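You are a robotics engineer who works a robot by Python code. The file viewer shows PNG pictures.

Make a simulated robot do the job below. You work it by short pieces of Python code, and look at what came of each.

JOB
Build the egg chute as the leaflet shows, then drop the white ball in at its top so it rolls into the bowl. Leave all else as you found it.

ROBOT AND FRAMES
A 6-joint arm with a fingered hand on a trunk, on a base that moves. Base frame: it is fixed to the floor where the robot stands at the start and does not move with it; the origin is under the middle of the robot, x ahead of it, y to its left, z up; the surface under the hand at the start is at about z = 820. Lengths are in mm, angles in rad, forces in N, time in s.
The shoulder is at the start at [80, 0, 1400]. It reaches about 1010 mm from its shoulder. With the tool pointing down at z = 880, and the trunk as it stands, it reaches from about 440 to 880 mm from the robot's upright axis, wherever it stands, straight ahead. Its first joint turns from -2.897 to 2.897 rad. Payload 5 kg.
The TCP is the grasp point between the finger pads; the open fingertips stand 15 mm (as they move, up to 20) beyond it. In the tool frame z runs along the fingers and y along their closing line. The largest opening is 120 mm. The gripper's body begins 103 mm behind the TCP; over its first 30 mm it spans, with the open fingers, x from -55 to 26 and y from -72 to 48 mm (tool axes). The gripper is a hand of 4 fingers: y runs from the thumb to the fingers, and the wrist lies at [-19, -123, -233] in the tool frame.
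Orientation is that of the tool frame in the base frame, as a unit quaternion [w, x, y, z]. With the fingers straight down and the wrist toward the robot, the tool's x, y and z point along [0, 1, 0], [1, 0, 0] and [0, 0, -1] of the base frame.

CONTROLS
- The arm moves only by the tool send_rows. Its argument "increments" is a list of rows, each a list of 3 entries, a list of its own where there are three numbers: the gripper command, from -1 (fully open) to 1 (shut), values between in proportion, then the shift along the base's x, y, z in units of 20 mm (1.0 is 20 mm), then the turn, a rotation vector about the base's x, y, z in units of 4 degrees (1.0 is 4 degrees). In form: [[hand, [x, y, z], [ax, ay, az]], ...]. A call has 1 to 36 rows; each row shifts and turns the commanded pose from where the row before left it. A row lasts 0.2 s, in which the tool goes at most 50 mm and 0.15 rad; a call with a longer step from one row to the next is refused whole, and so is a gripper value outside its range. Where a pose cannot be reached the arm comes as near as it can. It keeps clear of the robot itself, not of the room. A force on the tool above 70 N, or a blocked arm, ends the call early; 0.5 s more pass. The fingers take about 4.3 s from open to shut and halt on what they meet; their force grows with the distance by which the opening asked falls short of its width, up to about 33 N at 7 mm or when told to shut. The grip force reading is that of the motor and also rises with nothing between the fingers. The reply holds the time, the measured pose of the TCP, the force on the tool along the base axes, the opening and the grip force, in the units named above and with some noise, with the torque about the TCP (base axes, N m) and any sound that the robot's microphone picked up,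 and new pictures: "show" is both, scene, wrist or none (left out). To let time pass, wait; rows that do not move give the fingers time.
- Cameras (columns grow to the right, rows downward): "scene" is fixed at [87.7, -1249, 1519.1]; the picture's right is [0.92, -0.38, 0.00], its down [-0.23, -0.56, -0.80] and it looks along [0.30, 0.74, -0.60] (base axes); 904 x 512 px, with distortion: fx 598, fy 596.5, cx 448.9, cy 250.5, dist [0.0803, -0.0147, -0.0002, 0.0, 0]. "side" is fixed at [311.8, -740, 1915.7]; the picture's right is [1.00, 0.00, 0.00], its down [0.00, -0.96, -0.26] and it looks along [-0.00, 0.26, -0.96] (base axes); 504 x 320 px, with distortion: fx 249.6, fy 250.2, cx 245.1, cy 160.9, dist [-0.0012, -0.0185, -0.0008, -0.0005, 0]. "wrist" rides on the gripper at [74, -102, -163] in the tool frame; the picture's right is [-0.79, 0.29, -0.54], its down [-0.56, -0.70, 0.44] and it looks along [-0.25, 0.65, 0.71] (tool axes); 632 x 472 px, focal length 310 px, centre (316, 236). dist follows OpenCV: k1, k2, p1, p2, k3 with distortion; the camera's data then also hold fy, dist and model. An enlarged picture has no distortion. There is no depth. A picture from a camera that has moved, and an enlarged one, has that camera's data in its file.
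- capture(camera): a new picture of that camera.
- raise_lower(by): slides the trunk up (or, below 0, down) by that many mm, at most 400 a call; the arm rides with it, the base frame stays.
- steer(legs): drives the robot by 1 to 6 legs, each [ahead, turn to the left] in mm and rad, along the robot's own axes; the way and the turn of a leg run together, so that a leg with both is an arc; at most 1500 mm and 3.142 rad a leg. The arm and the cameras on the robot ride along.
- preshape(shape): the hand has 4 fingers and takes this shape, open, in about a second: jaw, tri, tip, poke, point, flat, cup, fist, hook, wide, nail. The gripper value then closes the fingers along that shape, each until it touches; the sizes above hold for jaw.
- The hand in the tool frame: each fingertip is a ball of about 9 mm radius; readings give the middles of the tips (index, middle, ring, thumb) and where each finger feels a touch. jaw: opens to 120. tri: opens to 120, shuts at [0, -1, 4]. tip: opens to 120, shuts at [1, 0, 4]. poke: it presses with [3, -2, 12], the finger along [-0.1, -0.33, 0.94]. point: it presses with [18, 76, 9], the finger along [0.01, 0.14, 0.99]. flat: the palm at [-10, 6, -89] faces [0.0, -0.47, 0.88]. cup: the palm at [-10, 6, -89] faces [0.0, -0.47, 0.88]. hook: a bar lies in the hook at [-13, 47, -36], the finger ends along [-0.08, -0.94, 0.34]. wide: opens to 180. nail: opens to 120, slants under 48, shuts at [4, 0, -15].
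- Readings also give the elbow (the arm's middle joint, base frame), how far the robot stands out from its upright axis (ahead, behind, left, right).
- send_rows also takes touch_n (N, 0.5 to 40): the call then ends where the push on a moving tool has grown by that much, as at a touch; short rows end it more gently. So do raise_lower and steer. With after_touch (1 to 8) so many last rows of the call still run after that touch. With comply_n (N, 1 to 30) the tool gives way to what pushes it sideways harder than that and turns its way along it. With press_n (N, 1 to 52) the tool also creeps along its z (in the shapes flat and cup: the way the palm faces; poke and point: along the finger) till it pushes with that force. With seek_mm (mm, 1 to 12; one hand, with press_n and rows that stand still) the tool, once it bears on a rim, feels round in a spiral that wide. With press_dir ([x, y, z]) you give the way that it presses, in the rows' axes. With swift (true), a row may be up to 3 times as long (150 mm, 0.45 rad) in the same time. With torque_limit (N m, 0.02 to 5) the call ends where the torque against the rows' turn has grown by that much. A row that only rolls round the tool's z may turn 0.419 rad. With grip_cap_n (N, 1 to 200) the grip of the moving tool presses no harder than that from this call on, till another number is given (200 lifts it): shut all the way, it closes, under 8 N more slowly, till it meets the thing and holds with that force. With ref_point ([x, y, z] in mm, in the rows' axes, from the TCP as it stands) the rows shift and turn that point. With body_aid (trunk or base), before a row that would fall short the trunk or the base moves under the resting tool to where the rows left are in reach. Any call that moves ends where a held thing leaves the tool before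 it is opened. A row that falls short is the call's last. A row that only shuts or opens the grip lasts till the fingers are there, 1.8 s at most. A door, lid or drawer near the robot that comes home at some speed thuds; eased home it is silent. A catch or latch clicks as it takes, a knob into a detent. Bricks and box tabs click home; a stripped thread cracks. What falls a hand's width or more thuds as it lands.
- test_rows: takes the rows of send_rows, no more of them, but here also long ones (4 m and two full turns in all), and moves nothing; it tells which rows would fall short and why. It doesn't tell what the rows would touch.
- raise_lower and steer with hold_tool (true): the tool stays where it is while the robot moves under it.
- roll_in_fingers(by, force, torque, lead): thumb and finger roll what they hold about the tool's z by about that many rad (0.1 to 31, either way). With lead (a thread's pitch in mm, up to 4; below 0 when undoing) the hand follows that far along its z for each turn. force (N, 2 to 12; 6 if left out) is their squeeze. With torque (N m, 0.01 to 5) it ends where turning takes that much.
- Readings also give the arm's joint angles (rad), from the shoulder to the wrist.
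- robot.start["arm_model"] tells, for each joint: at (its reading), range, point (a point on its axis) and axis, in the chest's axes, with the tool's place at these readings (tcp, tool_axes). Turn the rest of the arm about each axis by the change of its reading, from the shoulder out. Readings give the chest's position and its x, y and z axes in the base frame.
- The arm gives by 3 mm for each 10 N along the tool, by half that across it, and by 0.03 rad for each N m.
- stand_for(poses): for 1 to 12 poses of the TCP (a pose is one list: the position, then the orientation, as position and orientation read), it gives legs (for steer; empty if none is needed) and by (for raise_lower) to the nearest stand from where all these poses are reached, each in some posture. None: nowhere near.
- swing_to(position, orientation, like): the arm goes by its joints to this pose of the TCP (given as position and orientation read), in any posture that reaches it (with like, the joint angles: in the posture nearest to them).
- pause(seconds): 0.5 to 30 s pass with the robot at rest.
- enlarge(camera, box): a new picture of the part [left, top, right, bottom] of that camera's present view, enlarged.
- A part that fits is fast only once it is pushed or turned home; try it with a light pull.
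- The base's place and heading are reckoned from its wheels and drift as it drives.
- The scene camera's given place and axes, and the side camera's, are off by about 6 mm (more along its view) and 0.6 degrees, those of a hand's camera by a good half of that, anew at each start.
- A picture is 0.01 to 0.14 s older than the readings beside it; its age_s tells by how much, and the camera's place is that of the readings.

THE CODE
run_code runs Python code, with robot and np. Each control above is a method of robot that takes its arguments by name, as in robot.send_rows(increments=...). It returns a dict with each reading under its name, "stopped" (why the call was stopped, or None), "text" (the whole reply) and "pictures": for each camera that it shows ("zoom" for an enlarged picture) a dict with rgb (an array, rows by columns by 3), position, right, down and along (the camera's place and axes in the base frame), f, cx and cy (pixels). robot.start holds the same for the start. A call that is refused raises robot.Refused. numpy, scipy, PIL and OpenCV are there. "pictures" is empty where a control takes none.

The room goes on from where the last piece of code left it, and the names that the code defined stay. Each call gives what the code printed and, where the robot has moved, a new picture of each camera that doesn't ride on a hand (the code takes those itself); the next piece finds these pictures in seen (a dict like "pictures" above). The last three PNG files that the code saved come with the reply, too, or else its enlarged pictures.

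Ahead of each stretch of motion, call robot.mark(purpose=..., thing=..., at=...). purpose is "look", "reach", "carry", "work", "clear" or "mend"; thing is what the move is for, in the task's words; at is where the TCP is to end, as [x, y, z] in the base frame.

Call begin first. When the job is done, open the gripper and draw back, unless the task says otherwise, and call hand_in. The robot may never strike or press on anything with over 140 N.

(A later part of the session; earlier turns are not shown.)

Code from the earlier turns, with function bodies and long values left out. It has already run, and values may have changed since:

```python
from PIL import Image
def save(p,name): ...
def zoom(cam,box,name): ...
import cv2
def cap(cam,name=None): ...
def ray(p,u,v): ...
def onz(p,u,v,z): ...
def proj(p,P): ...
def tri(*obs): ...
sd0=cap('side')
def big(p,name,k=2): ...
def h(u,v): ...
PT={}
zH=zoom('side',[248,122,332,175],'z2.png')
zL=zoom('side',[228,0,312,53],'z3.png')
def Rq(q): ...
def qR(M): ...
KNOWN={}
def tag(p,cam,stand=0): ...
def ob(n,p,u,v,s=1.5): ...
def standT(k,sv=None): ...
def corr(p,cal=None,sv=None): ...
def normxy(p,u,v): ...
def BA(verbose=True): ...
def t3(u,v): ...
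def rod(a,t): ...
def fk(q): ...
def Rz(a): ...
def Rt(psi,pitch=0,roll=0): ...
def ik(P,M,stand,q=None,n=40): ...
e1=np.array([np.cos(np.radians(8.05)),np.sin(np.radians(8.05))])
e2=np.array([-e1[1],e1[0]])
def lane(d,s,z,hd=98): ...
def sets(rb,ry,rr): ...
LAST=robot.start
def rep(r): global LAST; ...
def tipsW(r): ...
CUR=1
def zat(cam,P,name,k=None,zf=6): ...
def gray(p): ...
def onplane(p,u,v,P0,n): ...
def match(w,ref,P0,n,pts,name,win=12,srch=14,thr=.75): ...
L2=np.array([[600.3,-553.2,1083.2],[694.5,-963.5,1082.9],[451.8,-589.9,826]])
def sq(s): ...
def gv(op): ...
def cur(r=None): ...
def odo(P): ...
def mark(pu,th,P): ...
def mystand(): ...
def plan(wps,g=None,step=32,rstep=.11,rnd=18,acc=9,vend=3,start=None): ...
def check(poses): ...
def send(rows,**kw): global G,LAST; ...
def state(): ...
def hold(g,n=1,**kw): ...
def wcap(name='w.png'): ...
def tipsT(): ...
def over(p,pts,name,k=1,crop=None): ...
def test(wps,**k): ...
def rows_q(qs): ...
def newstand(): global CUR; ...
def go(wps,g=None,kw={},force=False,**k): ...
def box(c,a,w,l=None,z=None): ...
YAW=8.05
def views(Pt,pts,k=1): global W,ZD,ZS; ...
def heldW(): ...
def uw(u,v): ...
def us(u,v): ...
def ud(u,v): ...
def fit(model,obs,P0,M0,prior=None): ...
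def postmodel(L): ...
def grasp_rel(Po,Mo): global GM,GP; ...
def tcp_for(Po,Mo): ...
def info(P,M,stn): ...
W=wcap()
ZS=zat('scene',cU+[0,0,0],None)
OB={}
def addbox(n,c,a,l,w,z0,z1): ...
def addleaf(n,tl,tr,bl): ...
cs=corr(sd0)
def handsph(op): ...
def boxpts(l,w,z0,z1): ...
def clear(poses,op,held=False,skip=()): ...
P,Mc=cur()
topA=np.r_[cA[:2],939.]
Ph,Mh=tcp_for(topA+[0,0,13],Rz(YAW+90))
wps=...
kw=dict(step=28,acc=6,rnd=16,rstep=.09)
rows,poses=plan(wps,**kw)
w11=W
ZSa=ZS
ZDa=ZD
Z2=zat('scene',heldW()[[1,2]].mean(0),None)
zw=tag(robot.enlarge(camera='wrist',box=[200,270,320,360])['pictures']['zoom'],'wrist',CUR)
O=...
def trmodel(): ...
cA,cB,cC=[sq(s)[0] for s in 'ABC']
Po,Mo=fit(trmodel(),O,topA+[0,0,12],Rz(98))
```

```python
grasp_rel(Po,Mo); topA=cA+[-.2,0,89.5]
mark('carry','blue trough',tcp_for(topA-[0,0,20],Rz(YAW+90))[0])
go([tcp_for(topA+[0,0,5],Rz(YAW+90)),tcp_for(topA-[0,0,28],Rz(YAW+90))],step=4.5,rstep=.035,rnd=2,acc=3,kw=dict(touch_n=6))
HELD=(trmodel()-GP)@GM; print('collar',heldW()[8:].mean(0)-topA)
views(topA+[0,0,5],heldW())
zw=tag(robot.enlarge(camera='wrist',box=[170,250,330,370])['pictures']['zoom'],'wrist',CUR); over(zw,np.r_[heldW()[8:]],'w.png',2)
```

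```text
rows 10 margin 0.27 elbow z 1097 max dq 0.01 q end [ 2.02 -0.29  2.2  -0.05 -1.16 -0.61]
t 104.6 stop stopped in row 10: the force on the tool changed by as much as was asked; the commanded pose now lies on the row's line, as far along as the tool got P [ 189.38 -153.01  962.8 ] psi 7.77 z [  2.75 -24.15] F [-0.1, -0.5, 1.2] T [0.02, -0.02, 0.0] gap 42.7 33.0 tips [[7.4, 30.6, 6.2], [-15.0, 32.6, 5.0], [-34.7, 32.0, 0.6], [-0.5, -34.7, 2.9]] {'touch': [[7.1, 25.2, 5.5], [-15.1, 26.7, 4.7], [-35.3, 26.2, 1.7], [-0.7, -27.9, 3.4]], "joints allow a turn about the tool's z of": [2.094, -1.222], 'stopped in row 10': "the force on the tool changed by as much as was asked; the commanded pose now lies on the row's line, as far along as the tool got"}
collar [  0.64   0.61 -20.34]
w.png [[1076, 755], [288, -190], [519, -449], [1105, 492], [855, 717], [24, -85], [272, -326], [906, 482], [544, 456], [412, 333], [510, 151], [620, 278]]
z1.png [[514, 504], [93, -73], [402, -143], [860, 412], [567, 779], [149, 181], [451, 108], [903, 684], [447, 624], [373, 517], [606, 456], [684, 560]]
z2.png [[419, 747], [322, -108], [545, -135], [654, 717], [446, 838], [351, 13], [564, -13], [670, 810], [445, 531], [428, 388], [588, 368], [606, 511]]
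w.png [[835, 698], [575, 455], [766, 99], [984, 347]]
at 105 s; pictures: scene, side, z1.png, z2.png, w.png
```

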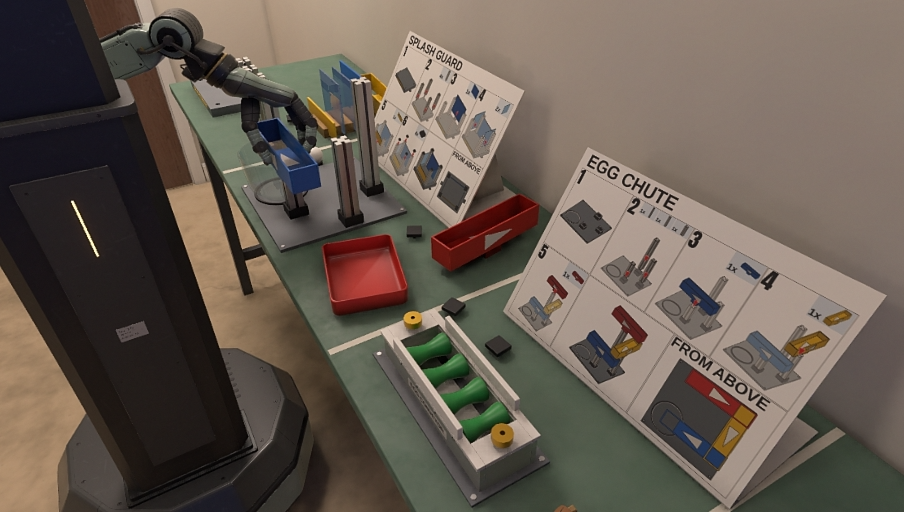

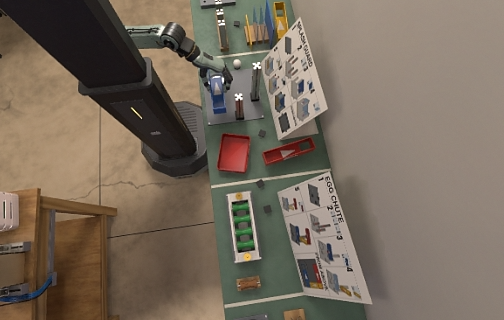

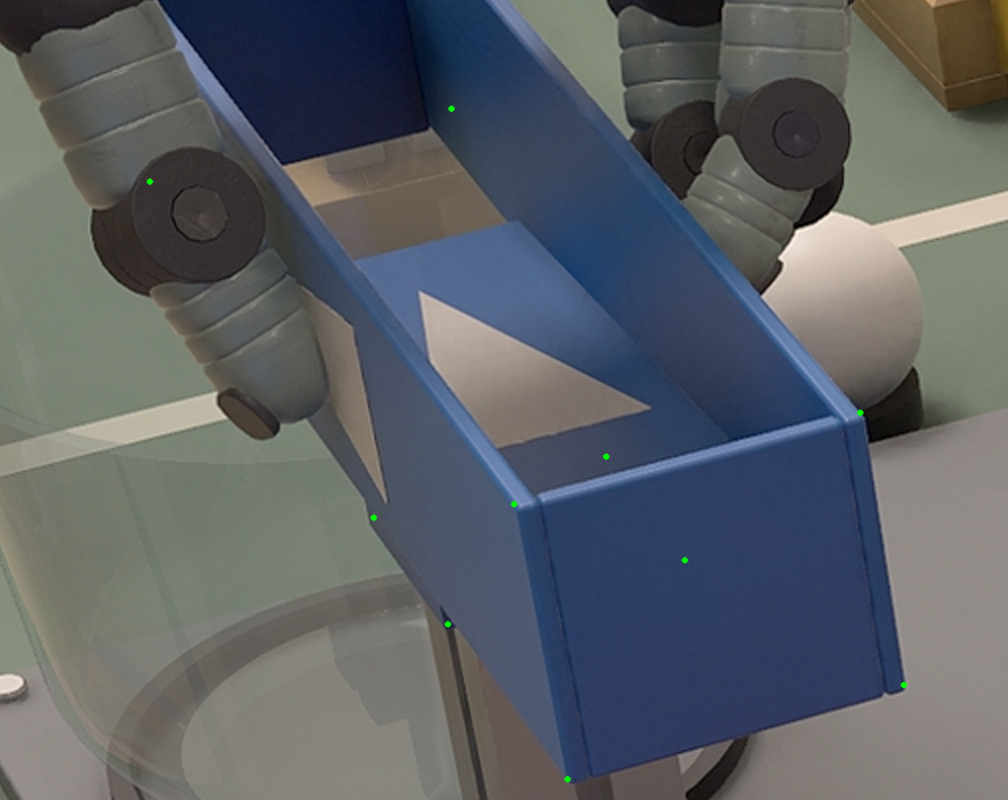

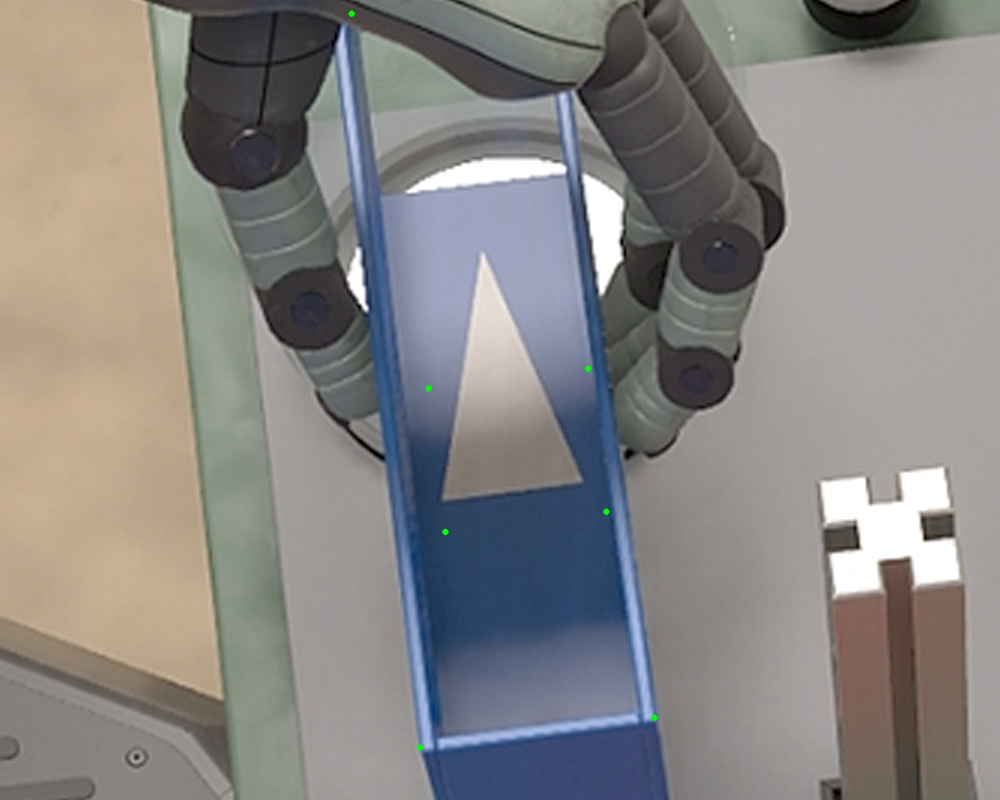

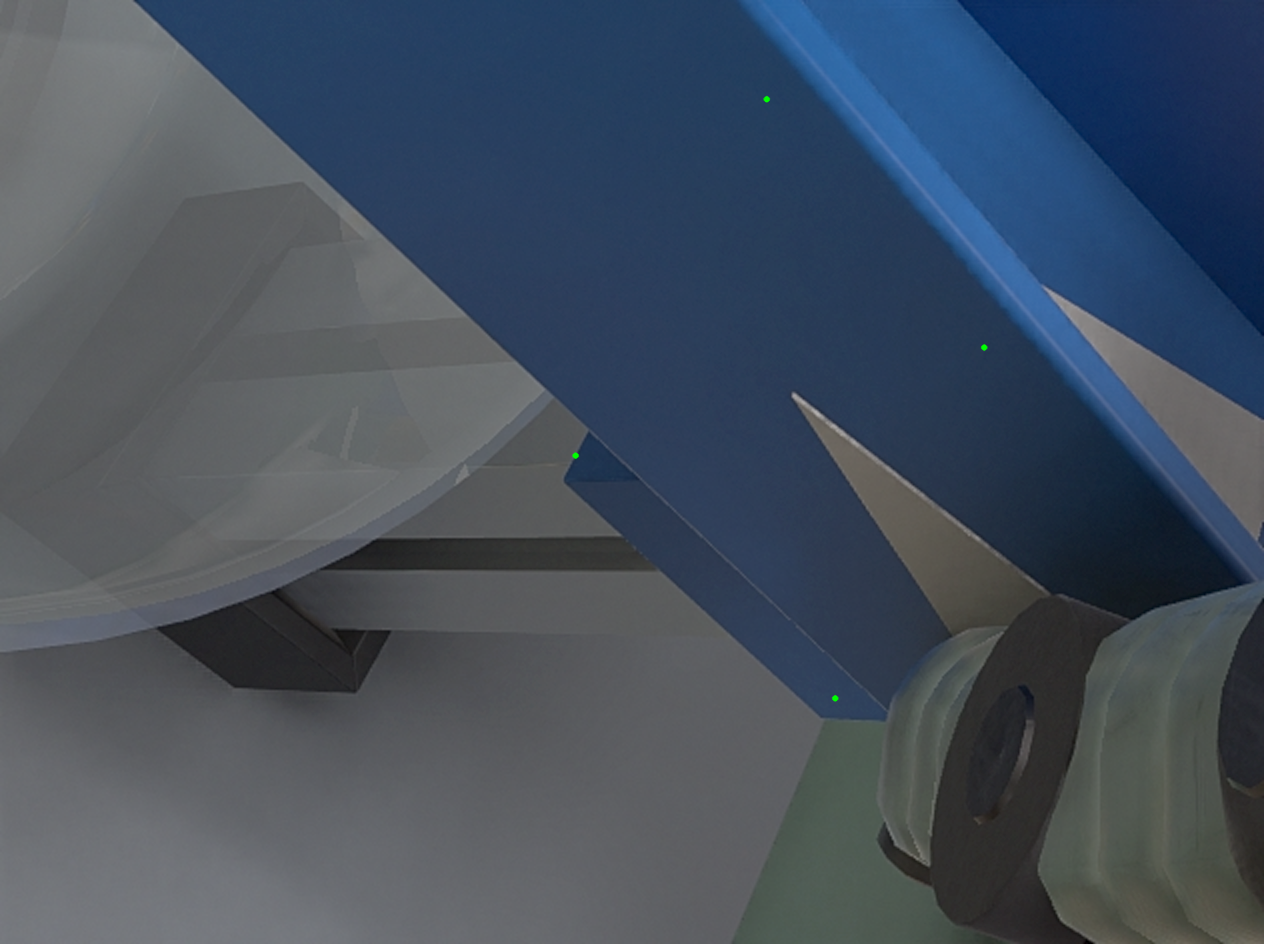

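```python
def oversph(p,op,name,k):
    P,M=cur(); S=handsph(op); X=P+S[:,:3]@M.T; c=corr(p)
    im=cv2.resize(np.asarray(p['rgb']).astype(np.uint8),None,fx=k,fy=k,interpolation=cv2.INTER_CUBIC); im=(255*(im/255.)**.7).astype(np.uint8)
    for (u,v),x,r in zip((proj(c,X)+.5)*k,X,S[:,3]): cv2.circle(im,(int(u),int(v)),int(r*c['f']*k/((x-c['position'])@c['along'])),(0,255,0),1,cv2.LINE_AA)
    Image.fromarray(im).save(name)
P,Mc=cur()
oversph(zat('scene',P+[-20,30,60],None,zf=3.5),48,'z1.png',1); oversph(zat('side',P+[-20,30,60],None,zf=5),48,'z2.png',2)
y4=onz(corr(zL),*h(604,468),890); y1=onz(corr(zL),*h(550,28),890); y2=onz(corr(zL),*h(672,21),890); print(y1,y2,y4,PT['y1'],PT['y2'])
d=y1-y4; aY=np.degrees(np.arctan2(d[1],d[0])); cY=(y2+y4)/2; print(aY,cY,np.linalg.norm(d))
addbox('yellow',cY,aY,226,53,842,890)
for off in (0,8):
  for z in (868,876):
    for pitch in (0,6):
      for op in (66,76):
        Mt=Rt(aY-90,pitch,-8); print(off,z,pitch,op,end=' '); clear([(np.r_[(cY+Rz(aY)@[off,0,0])[:2],z],Mt)],op)
print(Rt(0,6,0)@[-19,-123,-233])
```

```text
[458.51 380.96 890.  ] [511.2  384.71 890.  ] [473.96 155.37 890.  ] [458.22 380.97 889.67] [511.19 384.21 890.35]
93.91821216652573 [492.58 270.04 890.  ] 226.11254611579946
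0 868 0 66 clearance {'bluepanel': (-5, 0), 'clear': (27, 0), 'yellow': (5, 0)}
0 868 0 76 clearance {'bluepanel': (-7, 0), 'clear': (25, 0), 'yellow': (8, 0)}
0 868 6 66 clearance {'bluepanel': (1, 0), 'clear': (32, 0), 'yellow': (3, 0)}
0 868 6 76 clearance {'bluepanel': (-1, 0), 'clear': (31, 0), 'yellow': (6, 0)}
0 876 0 66 clearance {'bluepanel': (-5, 0), 'clear': (27, 0), 'yellow': (5, 0)}
0 876 0 76 clearance {'bluepanel': (-7, 0), 'clear': (25, 0), 'yellow': (9, 0)}
0 876 6 66 clearance {'bluepanel': (1, 0), 'clear': (32, 0), 'yellow': (4, 0)}
0 876 6 76 clearance {'bluepanel': (-1, 0), 'clear': (31, 0), 'yellow': (8, 0)}
8 868 0 66 clearance {'bluepanel': (-5, 0), 'clear': (27, 0), 'yellow': (5, 0)}
8 868 0 76 clearance {'bluepanel': (-6, 0), 'clear': (26, 0), 'yellow': (8, 0)}
8 868 6 66 clearance {'bluepanel': (1, 0), 'clear': (33, 0), 'yellow': (3, 0)}
8 868 6 76 clearance {'bluepanel': (0, 0), 'clear': (32, 0), 'yellow': (6, 0)}
8 876 0 66 clearance {'bluepanel': (-5, 0), 'clear': (27, 0), 'yellow': (5, 0)}
8 876 0 76 clearance {'bluepanel': (-6, 0), 'clear': (26, 0), 'yellow': (9, 0)}
8 876 6 66 clearance {'bluepanel': (1, 0), 'clear': (33, 0), 'yellow': (4, 0)}
8 876 6 76 clearance {'bluepanel': (0, 0), 'clear': (32, 0), 'yellow': (8, 0)}
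[-97.97 -19.   244.58]
at 105 s; pictures: z1.png, z2.png
```

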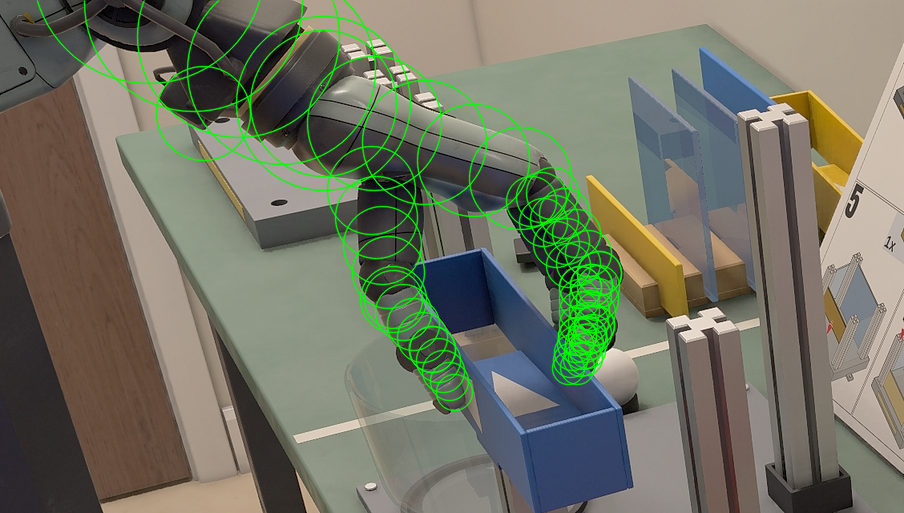

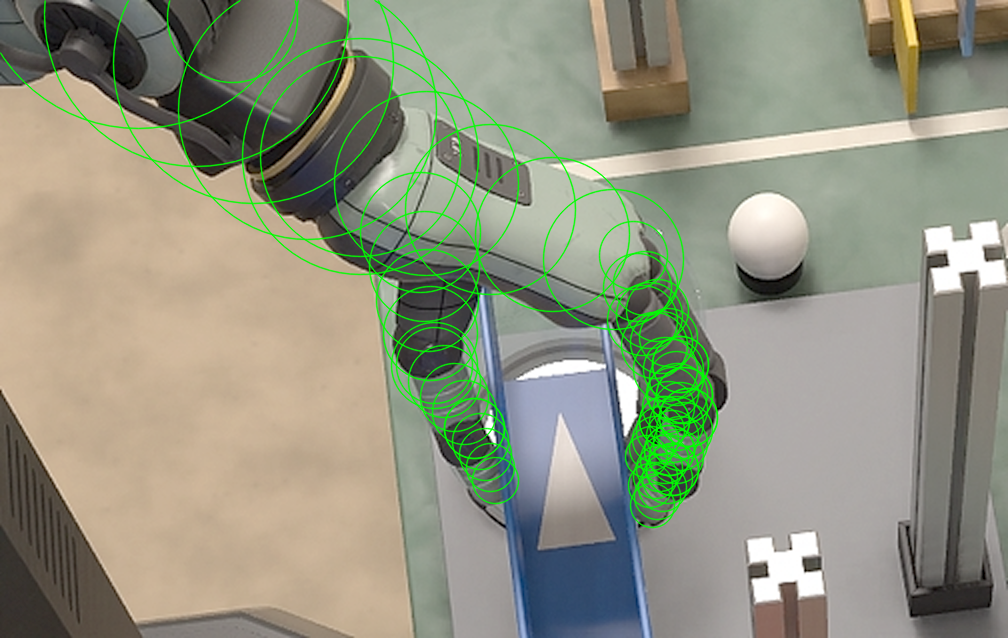

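```python
def handsph(op):
    y=op/2+9; S=[]
    def seg(a,b,ra,rb,n=5):
        for t in np.linspace(0,1,n): S.append([*(np.array(a)*(1-t)+np.array(b)*t),ra*(1-t)+rb*t])
    k1=y+18-op*.13; k2=max(53,y*.55+34)
    for x,z in ((8,5),(-14,5),(-36,0)):
        seg([x,y,z],[x,k1,z-16],9.5,11); seg([x,k1,z-16],[x*1.1,k2,z-42],11,13); seg([x*1.1,k2,z-42],[x*1.15,34,-88],13,14)
    t1=y+16-op*.16; t2=y*.3+37.5
    seg([0,-y,3],[2,-t1,-22],10,13); seg([2,-t1,-22],[4,-t2,-52],13,15); seg([4,-t2,-52],[5,-42,-110],15.5,20)
    seg([-14,26,-100],[-19,-60,-155],24,36); seg([-19,-60,-155],[-19,-123,-233],40,52)
    S.append([76,-108,-170,26]); return np.array(S)
mark('work','blue trough',cur()[0]-[0,0,1])
hold(1.0,4,press_n=6,press_dir=[0,0,-1]); print('collar',heldW()[8:].mean(0)-topA)
P,Mc=cur(); addbox('blue',cA,98,226,54,941,990)
mark('clear','blue trough',P+[0,0,70])
hold(gv(72),1)
P,Mc=cur()
Mt=Rt(aY-90,6,-6); Pg=np.r_[(cY+Rz(aY)@[3,-1.5,0])[:2],872]; print(info(Pg,Mt,mystand()))
wps=[(P+[0,8,75],Mc,gv(76)),([235,30,1075],Rt(6,0,-18),gv(70)),(Pg+[-45,-25,175],Mt,gv(66)),(Pg+[0,0,135],Mt),(Pg+[0,0,105],Mt)]
kw=dict(step=34,acc=8,rnd=14)
rows,poses=plan(wps,**kw); check(poses); assert clear(poses,72)>3
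mark('reach','yellow trough',Pg)
go(wps,**kw)
W=wcap(); ZS=zat('scene',cY+[-20,0,80],None); ZD=zat('side',cY+[-20,0,80],None)
pts=np.r_[tipsT(),box(cY,aY,53,226),[PT[k] for k in ('bp1','bp2','yp1','yp2')]]
over(W,pts,'w.png',2); over(ZS,pts,'z1.png'); over(ZD,pts,'z2.png',2)
```

```text
t 105.6 stop None P [ 189.28 -152.61  962.6 ] psi 7.78 z [  2.84 -24.22] F [0.6, 0.3, 4.1] T [-0.02, -0.04, -0.01] gap 42.7 32.8 tips [[7.4, 30.6, 6.2], [-15.0, 32.6, 5.0], [-34.7, 32.0, 0.6], [-0.5, -34.7, 2.9]] {'mean force': [0.13, 0.31, 3.41], 'touch': [[6.7, 26.6, 5.5], [-14.6, 26.4, 5.3], [-35.3, 25.5, 1.3], [-1.2, -27.0, 3.1]], "joints allow a turn about the tool's z of": [2.094, -1.222]}
collar [  0.61   0.95 -20.54]
t 107.8 stop None P [ 189.18 -152.61  962.4 ] psi 7.78 z [  2.84 -24.22] F [-0.6, -0.5, 0.1] T [0.02, 0.0, -0.02] gap 71.0 0.1 tips [[8.2, 44.6, 5.5], [-15.0, 44.2, 4.7], [-35.8, 45.5, 1.4], [-0.1, -47.1, 3.9]] {'mean force': [0.05, -0.1, 0.57], "joints allow a turn about the tool's z of": [2.094, -1.222]}
1.25/0.39/-0.80
rows 24 margin 0.15 elbow z 1091 max dq 0.17 q end [ 1.25  0.73  0.95 -0.29 -1.22  0.38]
clearance {'postA': (28, 0), 'postB': (36, 0), 'postC': (66, 5), 'bluepanel': (20, 23), 'clear': (47, 23), 'bowl': (46, 0), 'yellow': (69, 23), 'blue': (6, 1)}
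rows 24 margin 0.15 elbow z 1091 max dq 0.17 q end [ 1.25  0.73  0.95 -0.29 -1.22  0.38]
t 112.9 stop None P [494.13 272.79 975.9 ] psi 4.06 z [-5.76 -6.51] F [0.1, -0.3, -0.4] T [-0.01, 0.01, 0.02] gap 65.6 0.1 tips [[8.3, 41.2, 4.8], [-14.7, 41.9, 4.6], [-36.1, 43.3, 1.0], [0.9, -42.8, 4.2]] {"joints allow a turn about the tool's z of": [0.698, -1.047]}
w.png [[641, 493], [688, 525], [736, 548], [581, 714], [683, 802], [236, 526], [332, 423], [715, 696], [789, 921], [310, 716], [571, 1187], [26, 1099]]
z1.png [[579, 234], [600, 244], [622, 245], [403, 246], [547, 527], [373, 351], [480, 332], [663, 504], [467, 391], [294, 258], [255, 631], [102, 477]]
z2.png [[659, 59], [670, 100], [684, 130], [456, 63], [495, 468], [442, 29], [564, 22], [623, 461], [438, 361], [359, -13], [173, 537], [110, 179]]
at 113 s; pictures: scene, side, w.png, z1.png, z2.png
```

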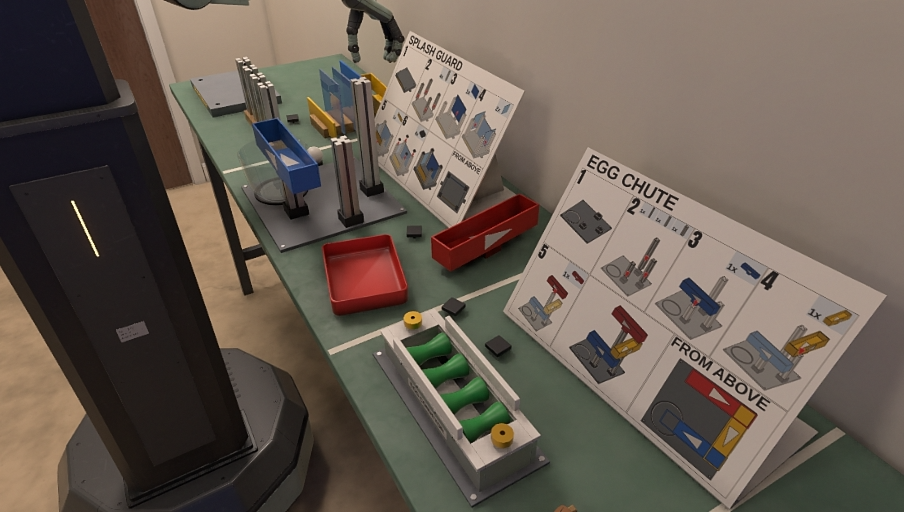

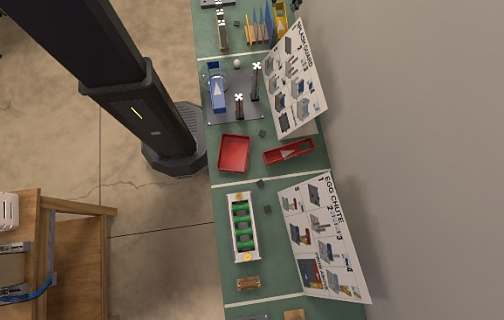

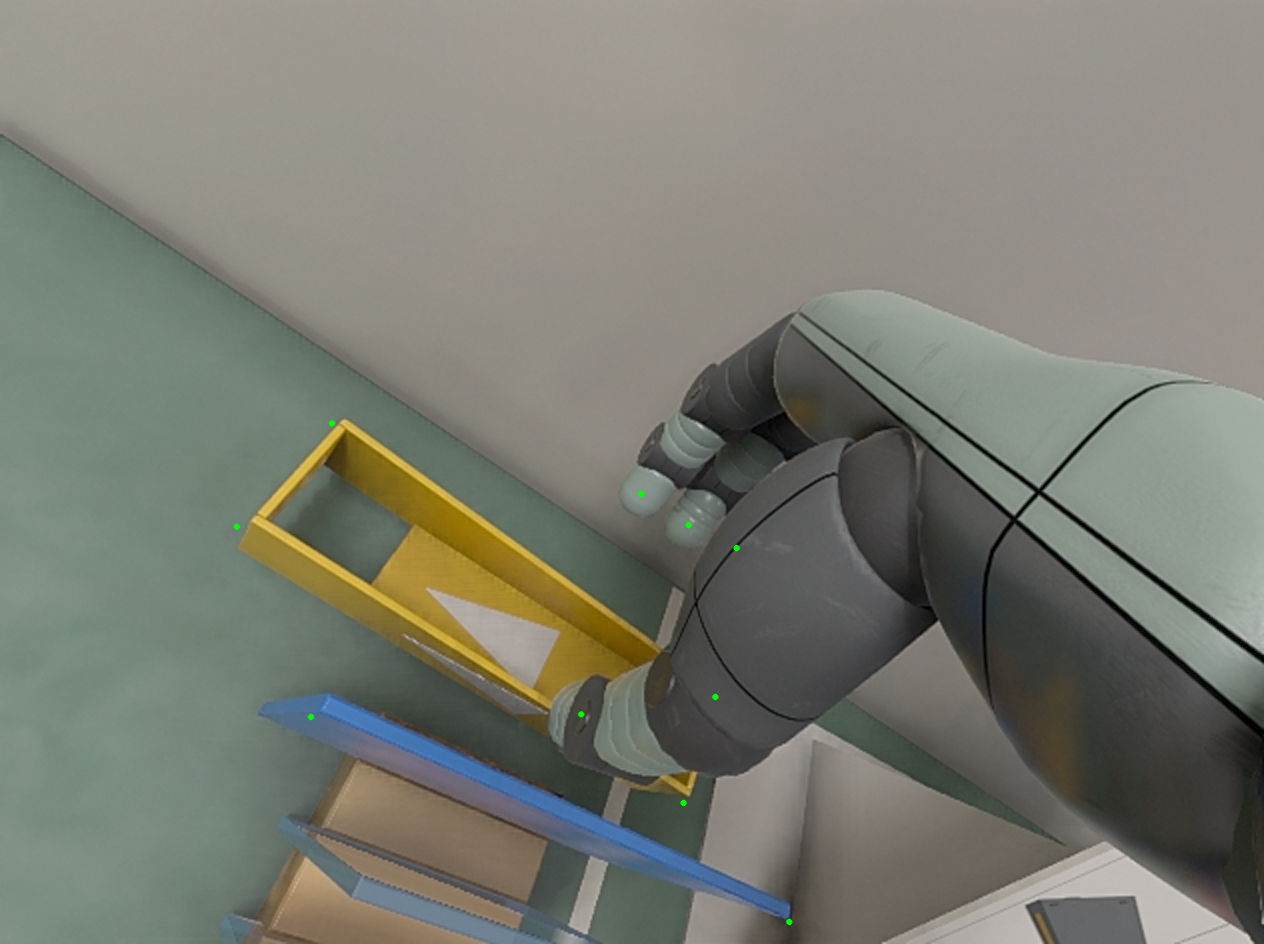

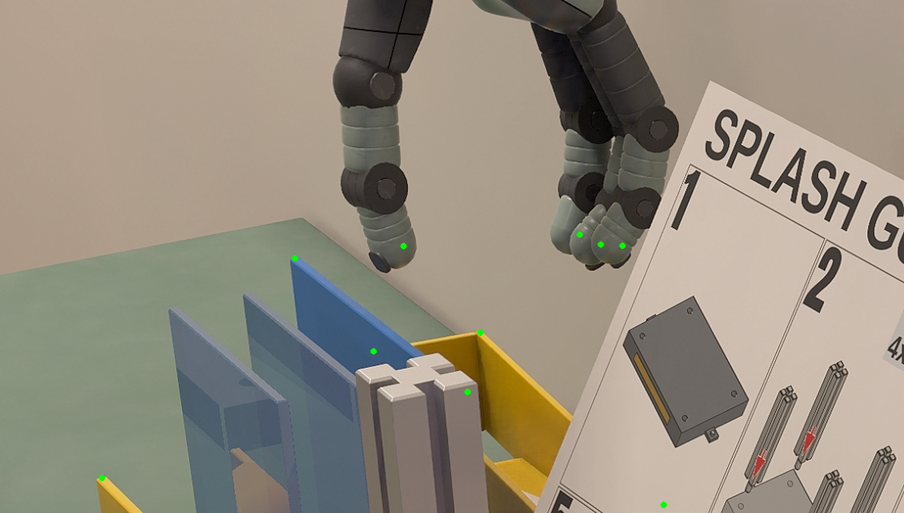

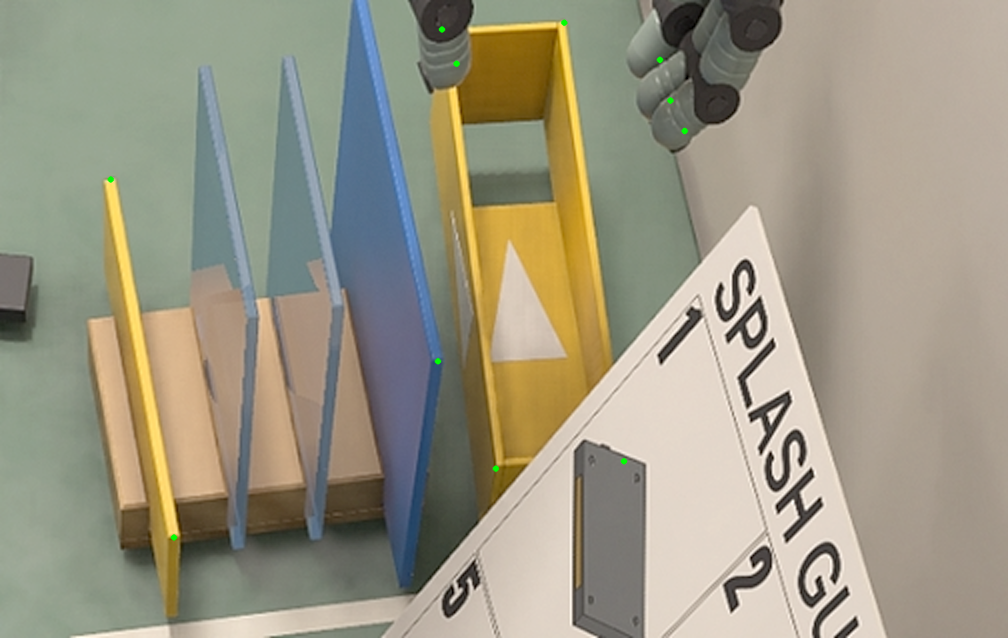

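```python
newstand(); w12=W; w12['stand']=CUR
for k,uv in {'y1':(252,518),'y2':(345,418),'y4':(691,797),'bp2':(326,702),'bp1':(790,913)}.items(): ob(k,w12,*h(*uv),.8)
ob('y4',zL,*h(604,468),1)
tp=tipsW(LAST); ob('th12',ZS,394,246,2); ob('th12',ZD,*h(447,66),2); KNOWN['th12']=(tp[3],.7,CUR)
BA()
d=PT['y1']-PT['y4']; aY=np.degrees(np.arctan2(d[1],d[0])); cY=(PT['y2']+PT['y4'])/2; print(aY,cY,cur()[0],PT['bp1'],PT['bp2'])
addbox('yellow',cY,aY,226,53.5,842,890); addbox('bluepanel',(PT['bp1']+PT['bp2'])/2,8.1,5,186,820,958)
wl=onz(corr(w12),*h(500,478),820); print('wall',wl); addbox('wall',wl[:2]+e1*50,8.05,100,4000,0,2000)
Mt=Rt(aY-90,6,-6)
for off in (0,1.5,3):
    Pg=np.r_[(cY+Rz(aY)@[3,-off,0])[:2],872]; print(off,info(Pg,Mt,mystand())); clear([(Pg+[0,0,z],Mt) for z in range(0,100,5)],66)
oversph(ZS,66,'z1.png',1)
```

```text
scene [ 0.53 -0.02  9.41] [ 0.06 -0.49  0.12]
side [-1.79 -2.31 -2.29] [-0.39 -0.    0.03]
wrist [-1.16  1.47 -5.44] [-0.26 -0.31 -0.06]
stand 1 [-9.05 -4.6 ] -0.4004596543677449
stand 2 [-9.48 -2.28] -0.6126169203774776
stand 3 [-11.91  -5.12] -0.5799206195617439
stand 4 [-5.69 -5.28] -0.18884656089343052
stand 5 [-5.84 -6.26] -0.005961364875677106
stand 6 [-5.3  -6.68] -0.006902609105165436
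stand 7 [-7.97 -1.42] -0.40952374962796656
stand 8 [-7.13 -2.42] -0.07022844009198571
stand 9 [-5.86  0.05] -0.4928760639183784
stand 10 [-6.35 -5.12] 0.07872309544382904
rms 0.5564266505089827 []
94.00313146510894 [492.65 269.31 890.83] [489.94 274.29 975.9 ] [442.18 147.04 957.17] [415.67 329.26 956.79]
wall [577.24 308.39 820.  ]
0 1.25/0.35/-0.78
clearance {'bluepanel': (6, 0), 'clear': (37, 0), 'yellow': (5, 0), 'wall': (15, 0)}
1.5 1.25/0.29/-0.76
clearance {'bluepanel': (8, 0), 'clear': (39, 0), 'yellow': (4, 0), 'wall': (13, 0)}
3 1.25/0.21/-0.71
clearance {'bluepanel': (9, 0), 'clear': (40, 0), 'yellow': (2, 0), 'wall': (12, 0)}
at 113 s; pictures: z1.png
```

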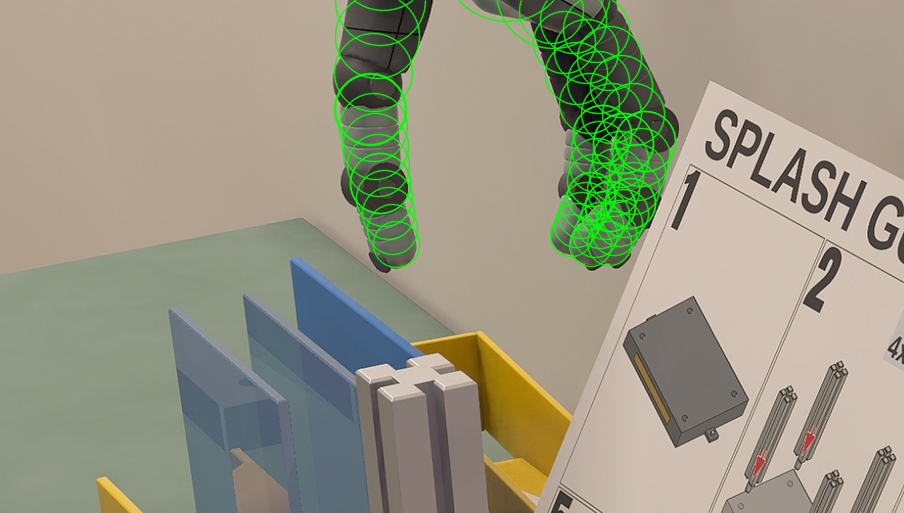

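```python
Mt=Rt(aY-90,6,-4); Pg=np.r_[(cY+Rz(aY)@[3,-.7,0])[:2],873]
mark('reach','yellow trough',Pg)
r=go([(Pg+[0,0,75],Mt),(Pg,Mt)],g=gv(66),step=10,acc=5,rnd=6,kw=dict(touch_n=4))
if not r['stopped']: r=hold(1.0,1)
grasp_rel(cY-[0,0,70],Rz(aY)); HELD=(trmodel()-GP)@GM
W=wcap(); ZS=zat('scene',cY+[-20,0,40],None); ZD=zat('side',cY+[-20,0,80],None)
pts=np.r_[tipsT(),heldW()[:8],[PT[k] for k in ('bp1','bp2')]]
over(W,pts,'w.png',2); over(ZS,pts,'z1.png'); over(ZD,pts,'z2.png',2)
```

```text
rows 13 margin 0.39 elbow z 1223 max dq 0.07 q end [ 1.26  0.84  0.43 -0.34 -0.8   0.53]
t 117.5 stop None P [493.44 272.5  871.3 ] psi 4.0 z [-5.65 -4.58] F [0.9, 0.5, 0.0] T [0.03, -0.01, 0.0] gap 65.6 0.1 tips [[8.3, 41.2, 4.8], [-14.7, 41.9, 4.6], [-36.1, 43.3, 1.0], [0.9, -42.8, 4.2]] {"joints allow a turn about the tool's z of": [0.0, -0.524]}
t 119.0 stop None P [493.34 272.5  871.  ] psi 4.0 z [-5.65 -4.58] F [0.3, -0.5, -1.0] T [0.0, -0.02, 0.01] gap 44.2 33.3 tips [[8.2, 32.3, 5.1], [-14.9, 32.1, 3.8], [-35.8, 30.9, -0.3], [1.8, -35.0, 3.2]] {'mean force': [-0.19, -0.02, 0.15], 'touch': [[7.4, 27.2, 4.8], [-14.4, 25.7, 5.2], [-34.9, 23.7, 1.2], [1.4, -28.0, 2.8]], "joints allow a turn about the tool's z of": [0.0, -0.524]}
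w.png [[635, 515], [685, 548], [733, 575], [590, 692], [894, 835], [284, 430], [413, 296], [909, 687], [789, 820], [262, 492], [372, 372], [813, 694], [1146, 1028], [454, 710]]
z1.png [[564, 374], [582, 386], [597, 390], [429, 386], [536, 437], [362, 262], [469, 242], [653, 414], [544, 541], [372, 359], [478, 339], [659, 517], [455, 303], [283, 170]]
z2.png [[594, 269], [601, 307], [607, 336], [444, 272], [496, 468], [441, 29], [565, 22], [625, 461], [481, 550], [429, 122], [548, 115], [606, 542], [437, 361], [358, -12]]
at 119 s; pictures: scene, side, w.png, z1.png, z2.png
```

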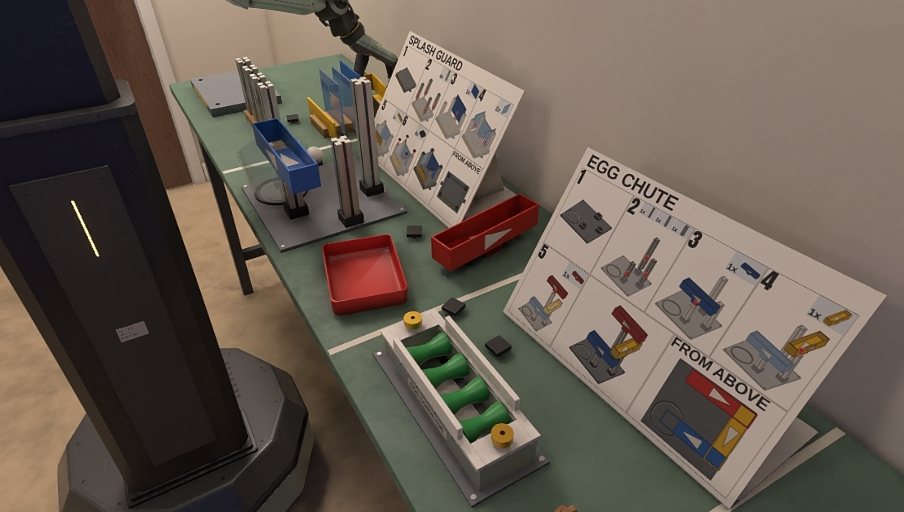

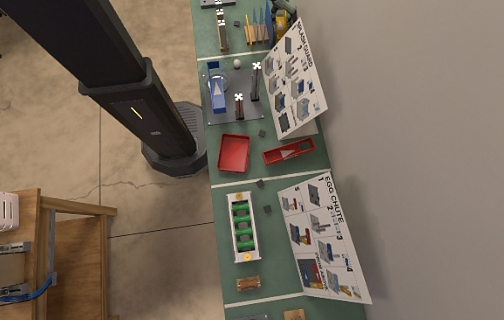

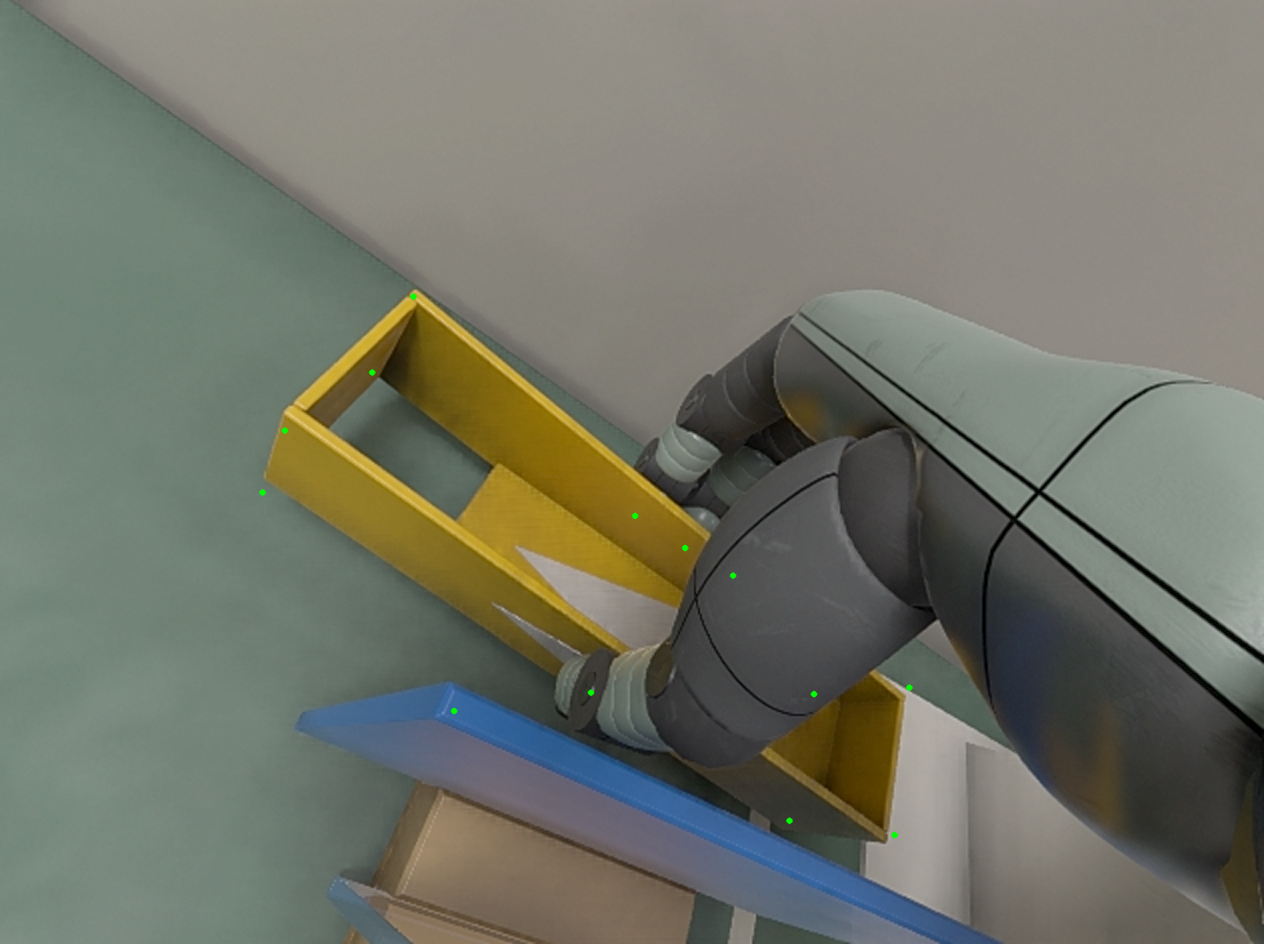

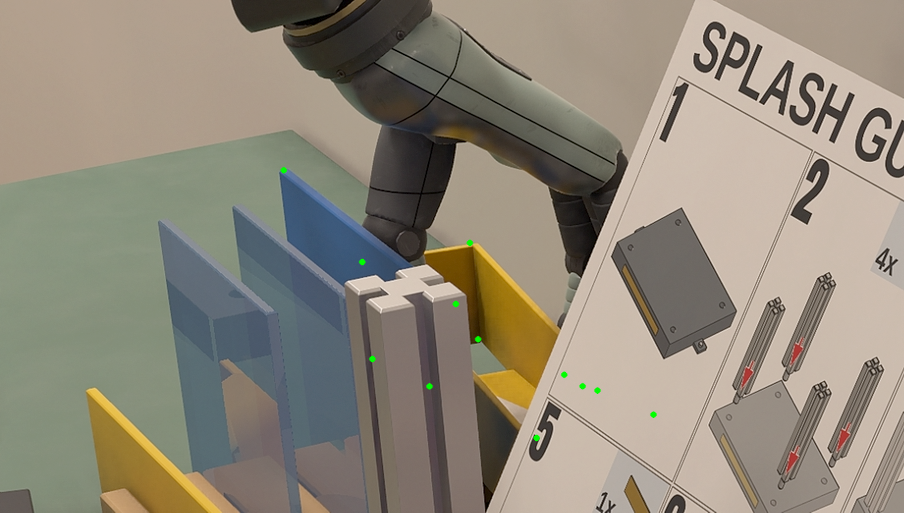

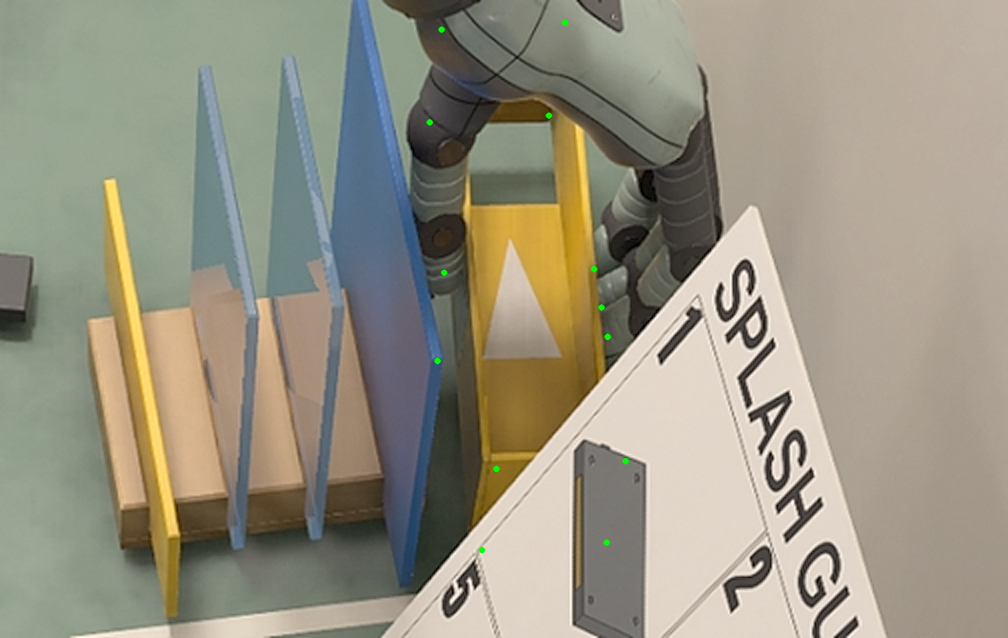

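```python
Po,Mo=fit(trmodel(),[(1,W,h(284,411)),(2,W,h(416,289)),(5,W,h(264,477)),(0,W,h(887,842)),(3,W,h(905,693)),(0,ZD,h(482,461))],cY-[0,0,70],Rz(aY))
grasp_rel(Po,Mo); HELD=(trmodel()-GP)@GM
P,Mc=cur(); ms=np.array(mystand()); hd=np.radians(ms[2]); fw=np.array([np.cos(hd),np.sin(hd),0]); print(ms)
cA,cB,cC=[sq(s)[0] for s in 'ABC']; topB=cB+[0,0,159.5]
Ph,Mh=tcp_for(topB+[0,0,14],Rz(YAW+180)); print(Ph)
for D in (520,560,600,640,680):
    s_=ms.copy(); s_[:2]-=fw[:2]*D; print(D,info(Ph,Mh,s_),info(Ph+[0,0,20],Mh,s_),'red',info([500,-416,866],Rt(108,0,-22),s_))
Pc=Ph+np.r_[-e1*25,22]+fw*540; print(Pc)
wps=[(P+[3,0,60],Mc),(P+[3,0,175],Mc),(P+[-60,10,215],Rt(8,4,-4)),(Pc,Rt(25,4,-4))]
kw=dict(step=28,acc=6,rnd=12)
rows,poses=plan(wps,**kw); check(poses); clear(poses,48,True,('yellow',))
clear([(Pc-fw*d,Rt(25,4,-4)) for d in range(0,640,15)],48,True,('yellow',))
```

```text
fit [492.89 270.83 819.  ] yaw 91.57 lean [0.15 0.98] res [0.32 0.39 0.19 0.99 1.51 2.17]
[-172.36  -93.12   97.85 1499.8 ]
[ 283.11 -226.48 1075.57]
520 1.25/1.90/-1.99 X red 1.75/0.84/-1.39
560 1.17/1.85/-1.94 1.17/1.87/-1.98 red 1.68/0.88/-1.35
600 1.10/1.79/-1.89 1.10/1.81/-1.93 red 1.61/0.90/-1.31
640 1.03/1.72/-1.84 1.03/1.74/-1.88 red 1.54/0.90/-1.27
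680 0.97/1.64/-1.78 0.97/1.66/-1.83 red 1.47/0.88/-1.22
[ 184.61  304.96 1097.57]
rows 23 margin 0.14 elbow z 1112 max dq 0.13 q end [ 0.93  0.23  2.18 -0.25 -1.87  0.18]
clearance {'rack': (57, 18), 'bluepanel': (10, 0), 'clear': (41, 0), 'leaf1': (70, 7), 'wall': (15, 5)}
clearance {'postB': (37, 37), 'postC': (41, 23), 'rack': (59, 0), 'blue': (56, 38)}
at 119 s; pictures: none, as the robot has not moved
```

```python
mark('carry','yellow trough',Ph-[0,0,34])
r=go(wps,**kw); assert not r['stopped'] and r['finger_gap']>38
rep(robot.steer(legs=[[-575,0]])); newstand()
P,Mc=cur(); print(P)
wps=[(Ph+np.r_[-e1*8-e2*10,14],Rt(92,6,-4)),(Ph,Mh)]
kw=dict(step=28,acc=7,rnd=10,rstep=.11)
rows,poses=plan(wps,**kw); check(poses); assert clear(poses,48,True,('yellow',))>10
go(wps,**kw)
W=wcap(); ZS=zat('scene',topB+[0,0,40],None); ZD=zat('side',topB+[0,0,40],None)
pts=np.r_[heldW(),box(topB,YAW,30)]
over(W,np.r_[pts,[PT[k] for k in ('rivL','rivFL','ball','B4','Bb4','B3')]],'w.png',2); over(ZS,pts,'z1.png',2,[150,0,1658,1024]); over(ZD,pts,'z2.png',3)
```

```text
rows 23 margin 0.14 elbow z 1112 max dq 0.13 q end [ 0.93  0.23  2.18 -0.25 -1.87  0.18]
t 124.0 stop None P [ 182.9   305.17 1100.1 ] psi 25.3 z [-1.96 -5.26] F [0.7, 0.7, -2.0] T [0.04, 0.02, 0.03] gap 42.3 32.6 tips [[9.0, 31.9, 4.4], [-14.0, 32.1, 5.1], [-35.0, 31.4, 1.0], [-0.1, -35.4, 2.3]] {'touch': [[8.9, 25.6, 5.5], [-13.9, 26.1, 6.0], [-34.9, 25.2, 1.6], [-0.3, -28.6, 2.7]], "joints allow a turn about the tool's z of": [0.524, -1.047]}
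{'stopped': None, 'clock': 127.7, 'position': [265.8, -253.3, 1099.6], 'orientation': [0.009, 0.536, 0.842, -0.049], 'force': [-0.3, -0.4, -1.8], 'wrist_torque': [-0.02, 0.0, -0.03], 'finger_gap': 42.3, 'gripper_force': 32.8, 'joint angles': [0.925, 0.23, 0.0, 2.19, -0.246, -1.88, 0.178], 'robot x, y, heading': [-87.9, -654.5, 1.702], 'chest position': [-90.4, -649.8, 1498.7]}
{'touch': [[8.5, 25.9, 5.7], [-13.7, 26.1, 5.5], [-34.8, 24.2, 1.1], [0.5, -28.3, 3.5]]}
[ 259.67 -257.82 1099.6 ]
rows 16 margin 0.07 elbow z 1111 max dq 0.09 q end [ 1.15  0.4   1.84  0.52 -1.93 -0.96]
clearance {'postB': (15, 15), 'postC': (34, 15), 'blue': (51, 15)}
rows 16 margin 0.07 elbow z 1111 max dq 0.09 q end [ 1.15  0.4   1.84  0.52 -1.93 -0.96]
t 131.2 stop None P [ 285.23 -227.29 1076.2 ] psi 100.38 z [ 4.16 -5.24] F [0.5, -0.6, -1.3] T [0.06, -0.03, 0.02] gap 42.5 32.5 tips [[9.0, 31.9, 4.4], [-14.0, 32.1, 5.1], [-35.0, 31.4, 1.0], [0.6, -35.7, 3.9]] {'touch': [[9.3, 25.9, 5.5], [-14.0, 26.6, 6.2], [-34.8, 25.8, 1.3], [-0.1, -27.5, 2.5]], "joints allow a turn about the tool's z of": [2.269, -0.175]}
w.png [[886, 835], [293, 401], [422, 283], [906, 689], [783, 822], [272, 468], [382, 360], [811, 697], [583, 687], [501, 630], [551, 547], [623, 601], [537, 566], [590, 605], [559, 666], [501, 626], [187, 547], [443, 295], [628, 398], [386, 667], [376, 673], [441, 703]]
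z1.png [[1502, 132], [33, 455], [-80, 321], [1350, 20], [1519, 428], [92, 768], [-20, 627], [1370, 309], [958, 682], [710, 743], [615, 642], [858, 584], [654, 734], [835, 689], [910, 764], [726, 811]]
z2.png [[1329, 415], [237, 549], [211, 319], [1287, 189], [1308, 534], [268, 662], [243, 442], [1269, 317], [878, 611], [698, 633], [675, 473], [853, 451], [694, 520], [825, 503], [844, 622], [711, 639]]
at 131 s; pictures: scene, side, w.png, z1.png, z2.png
```

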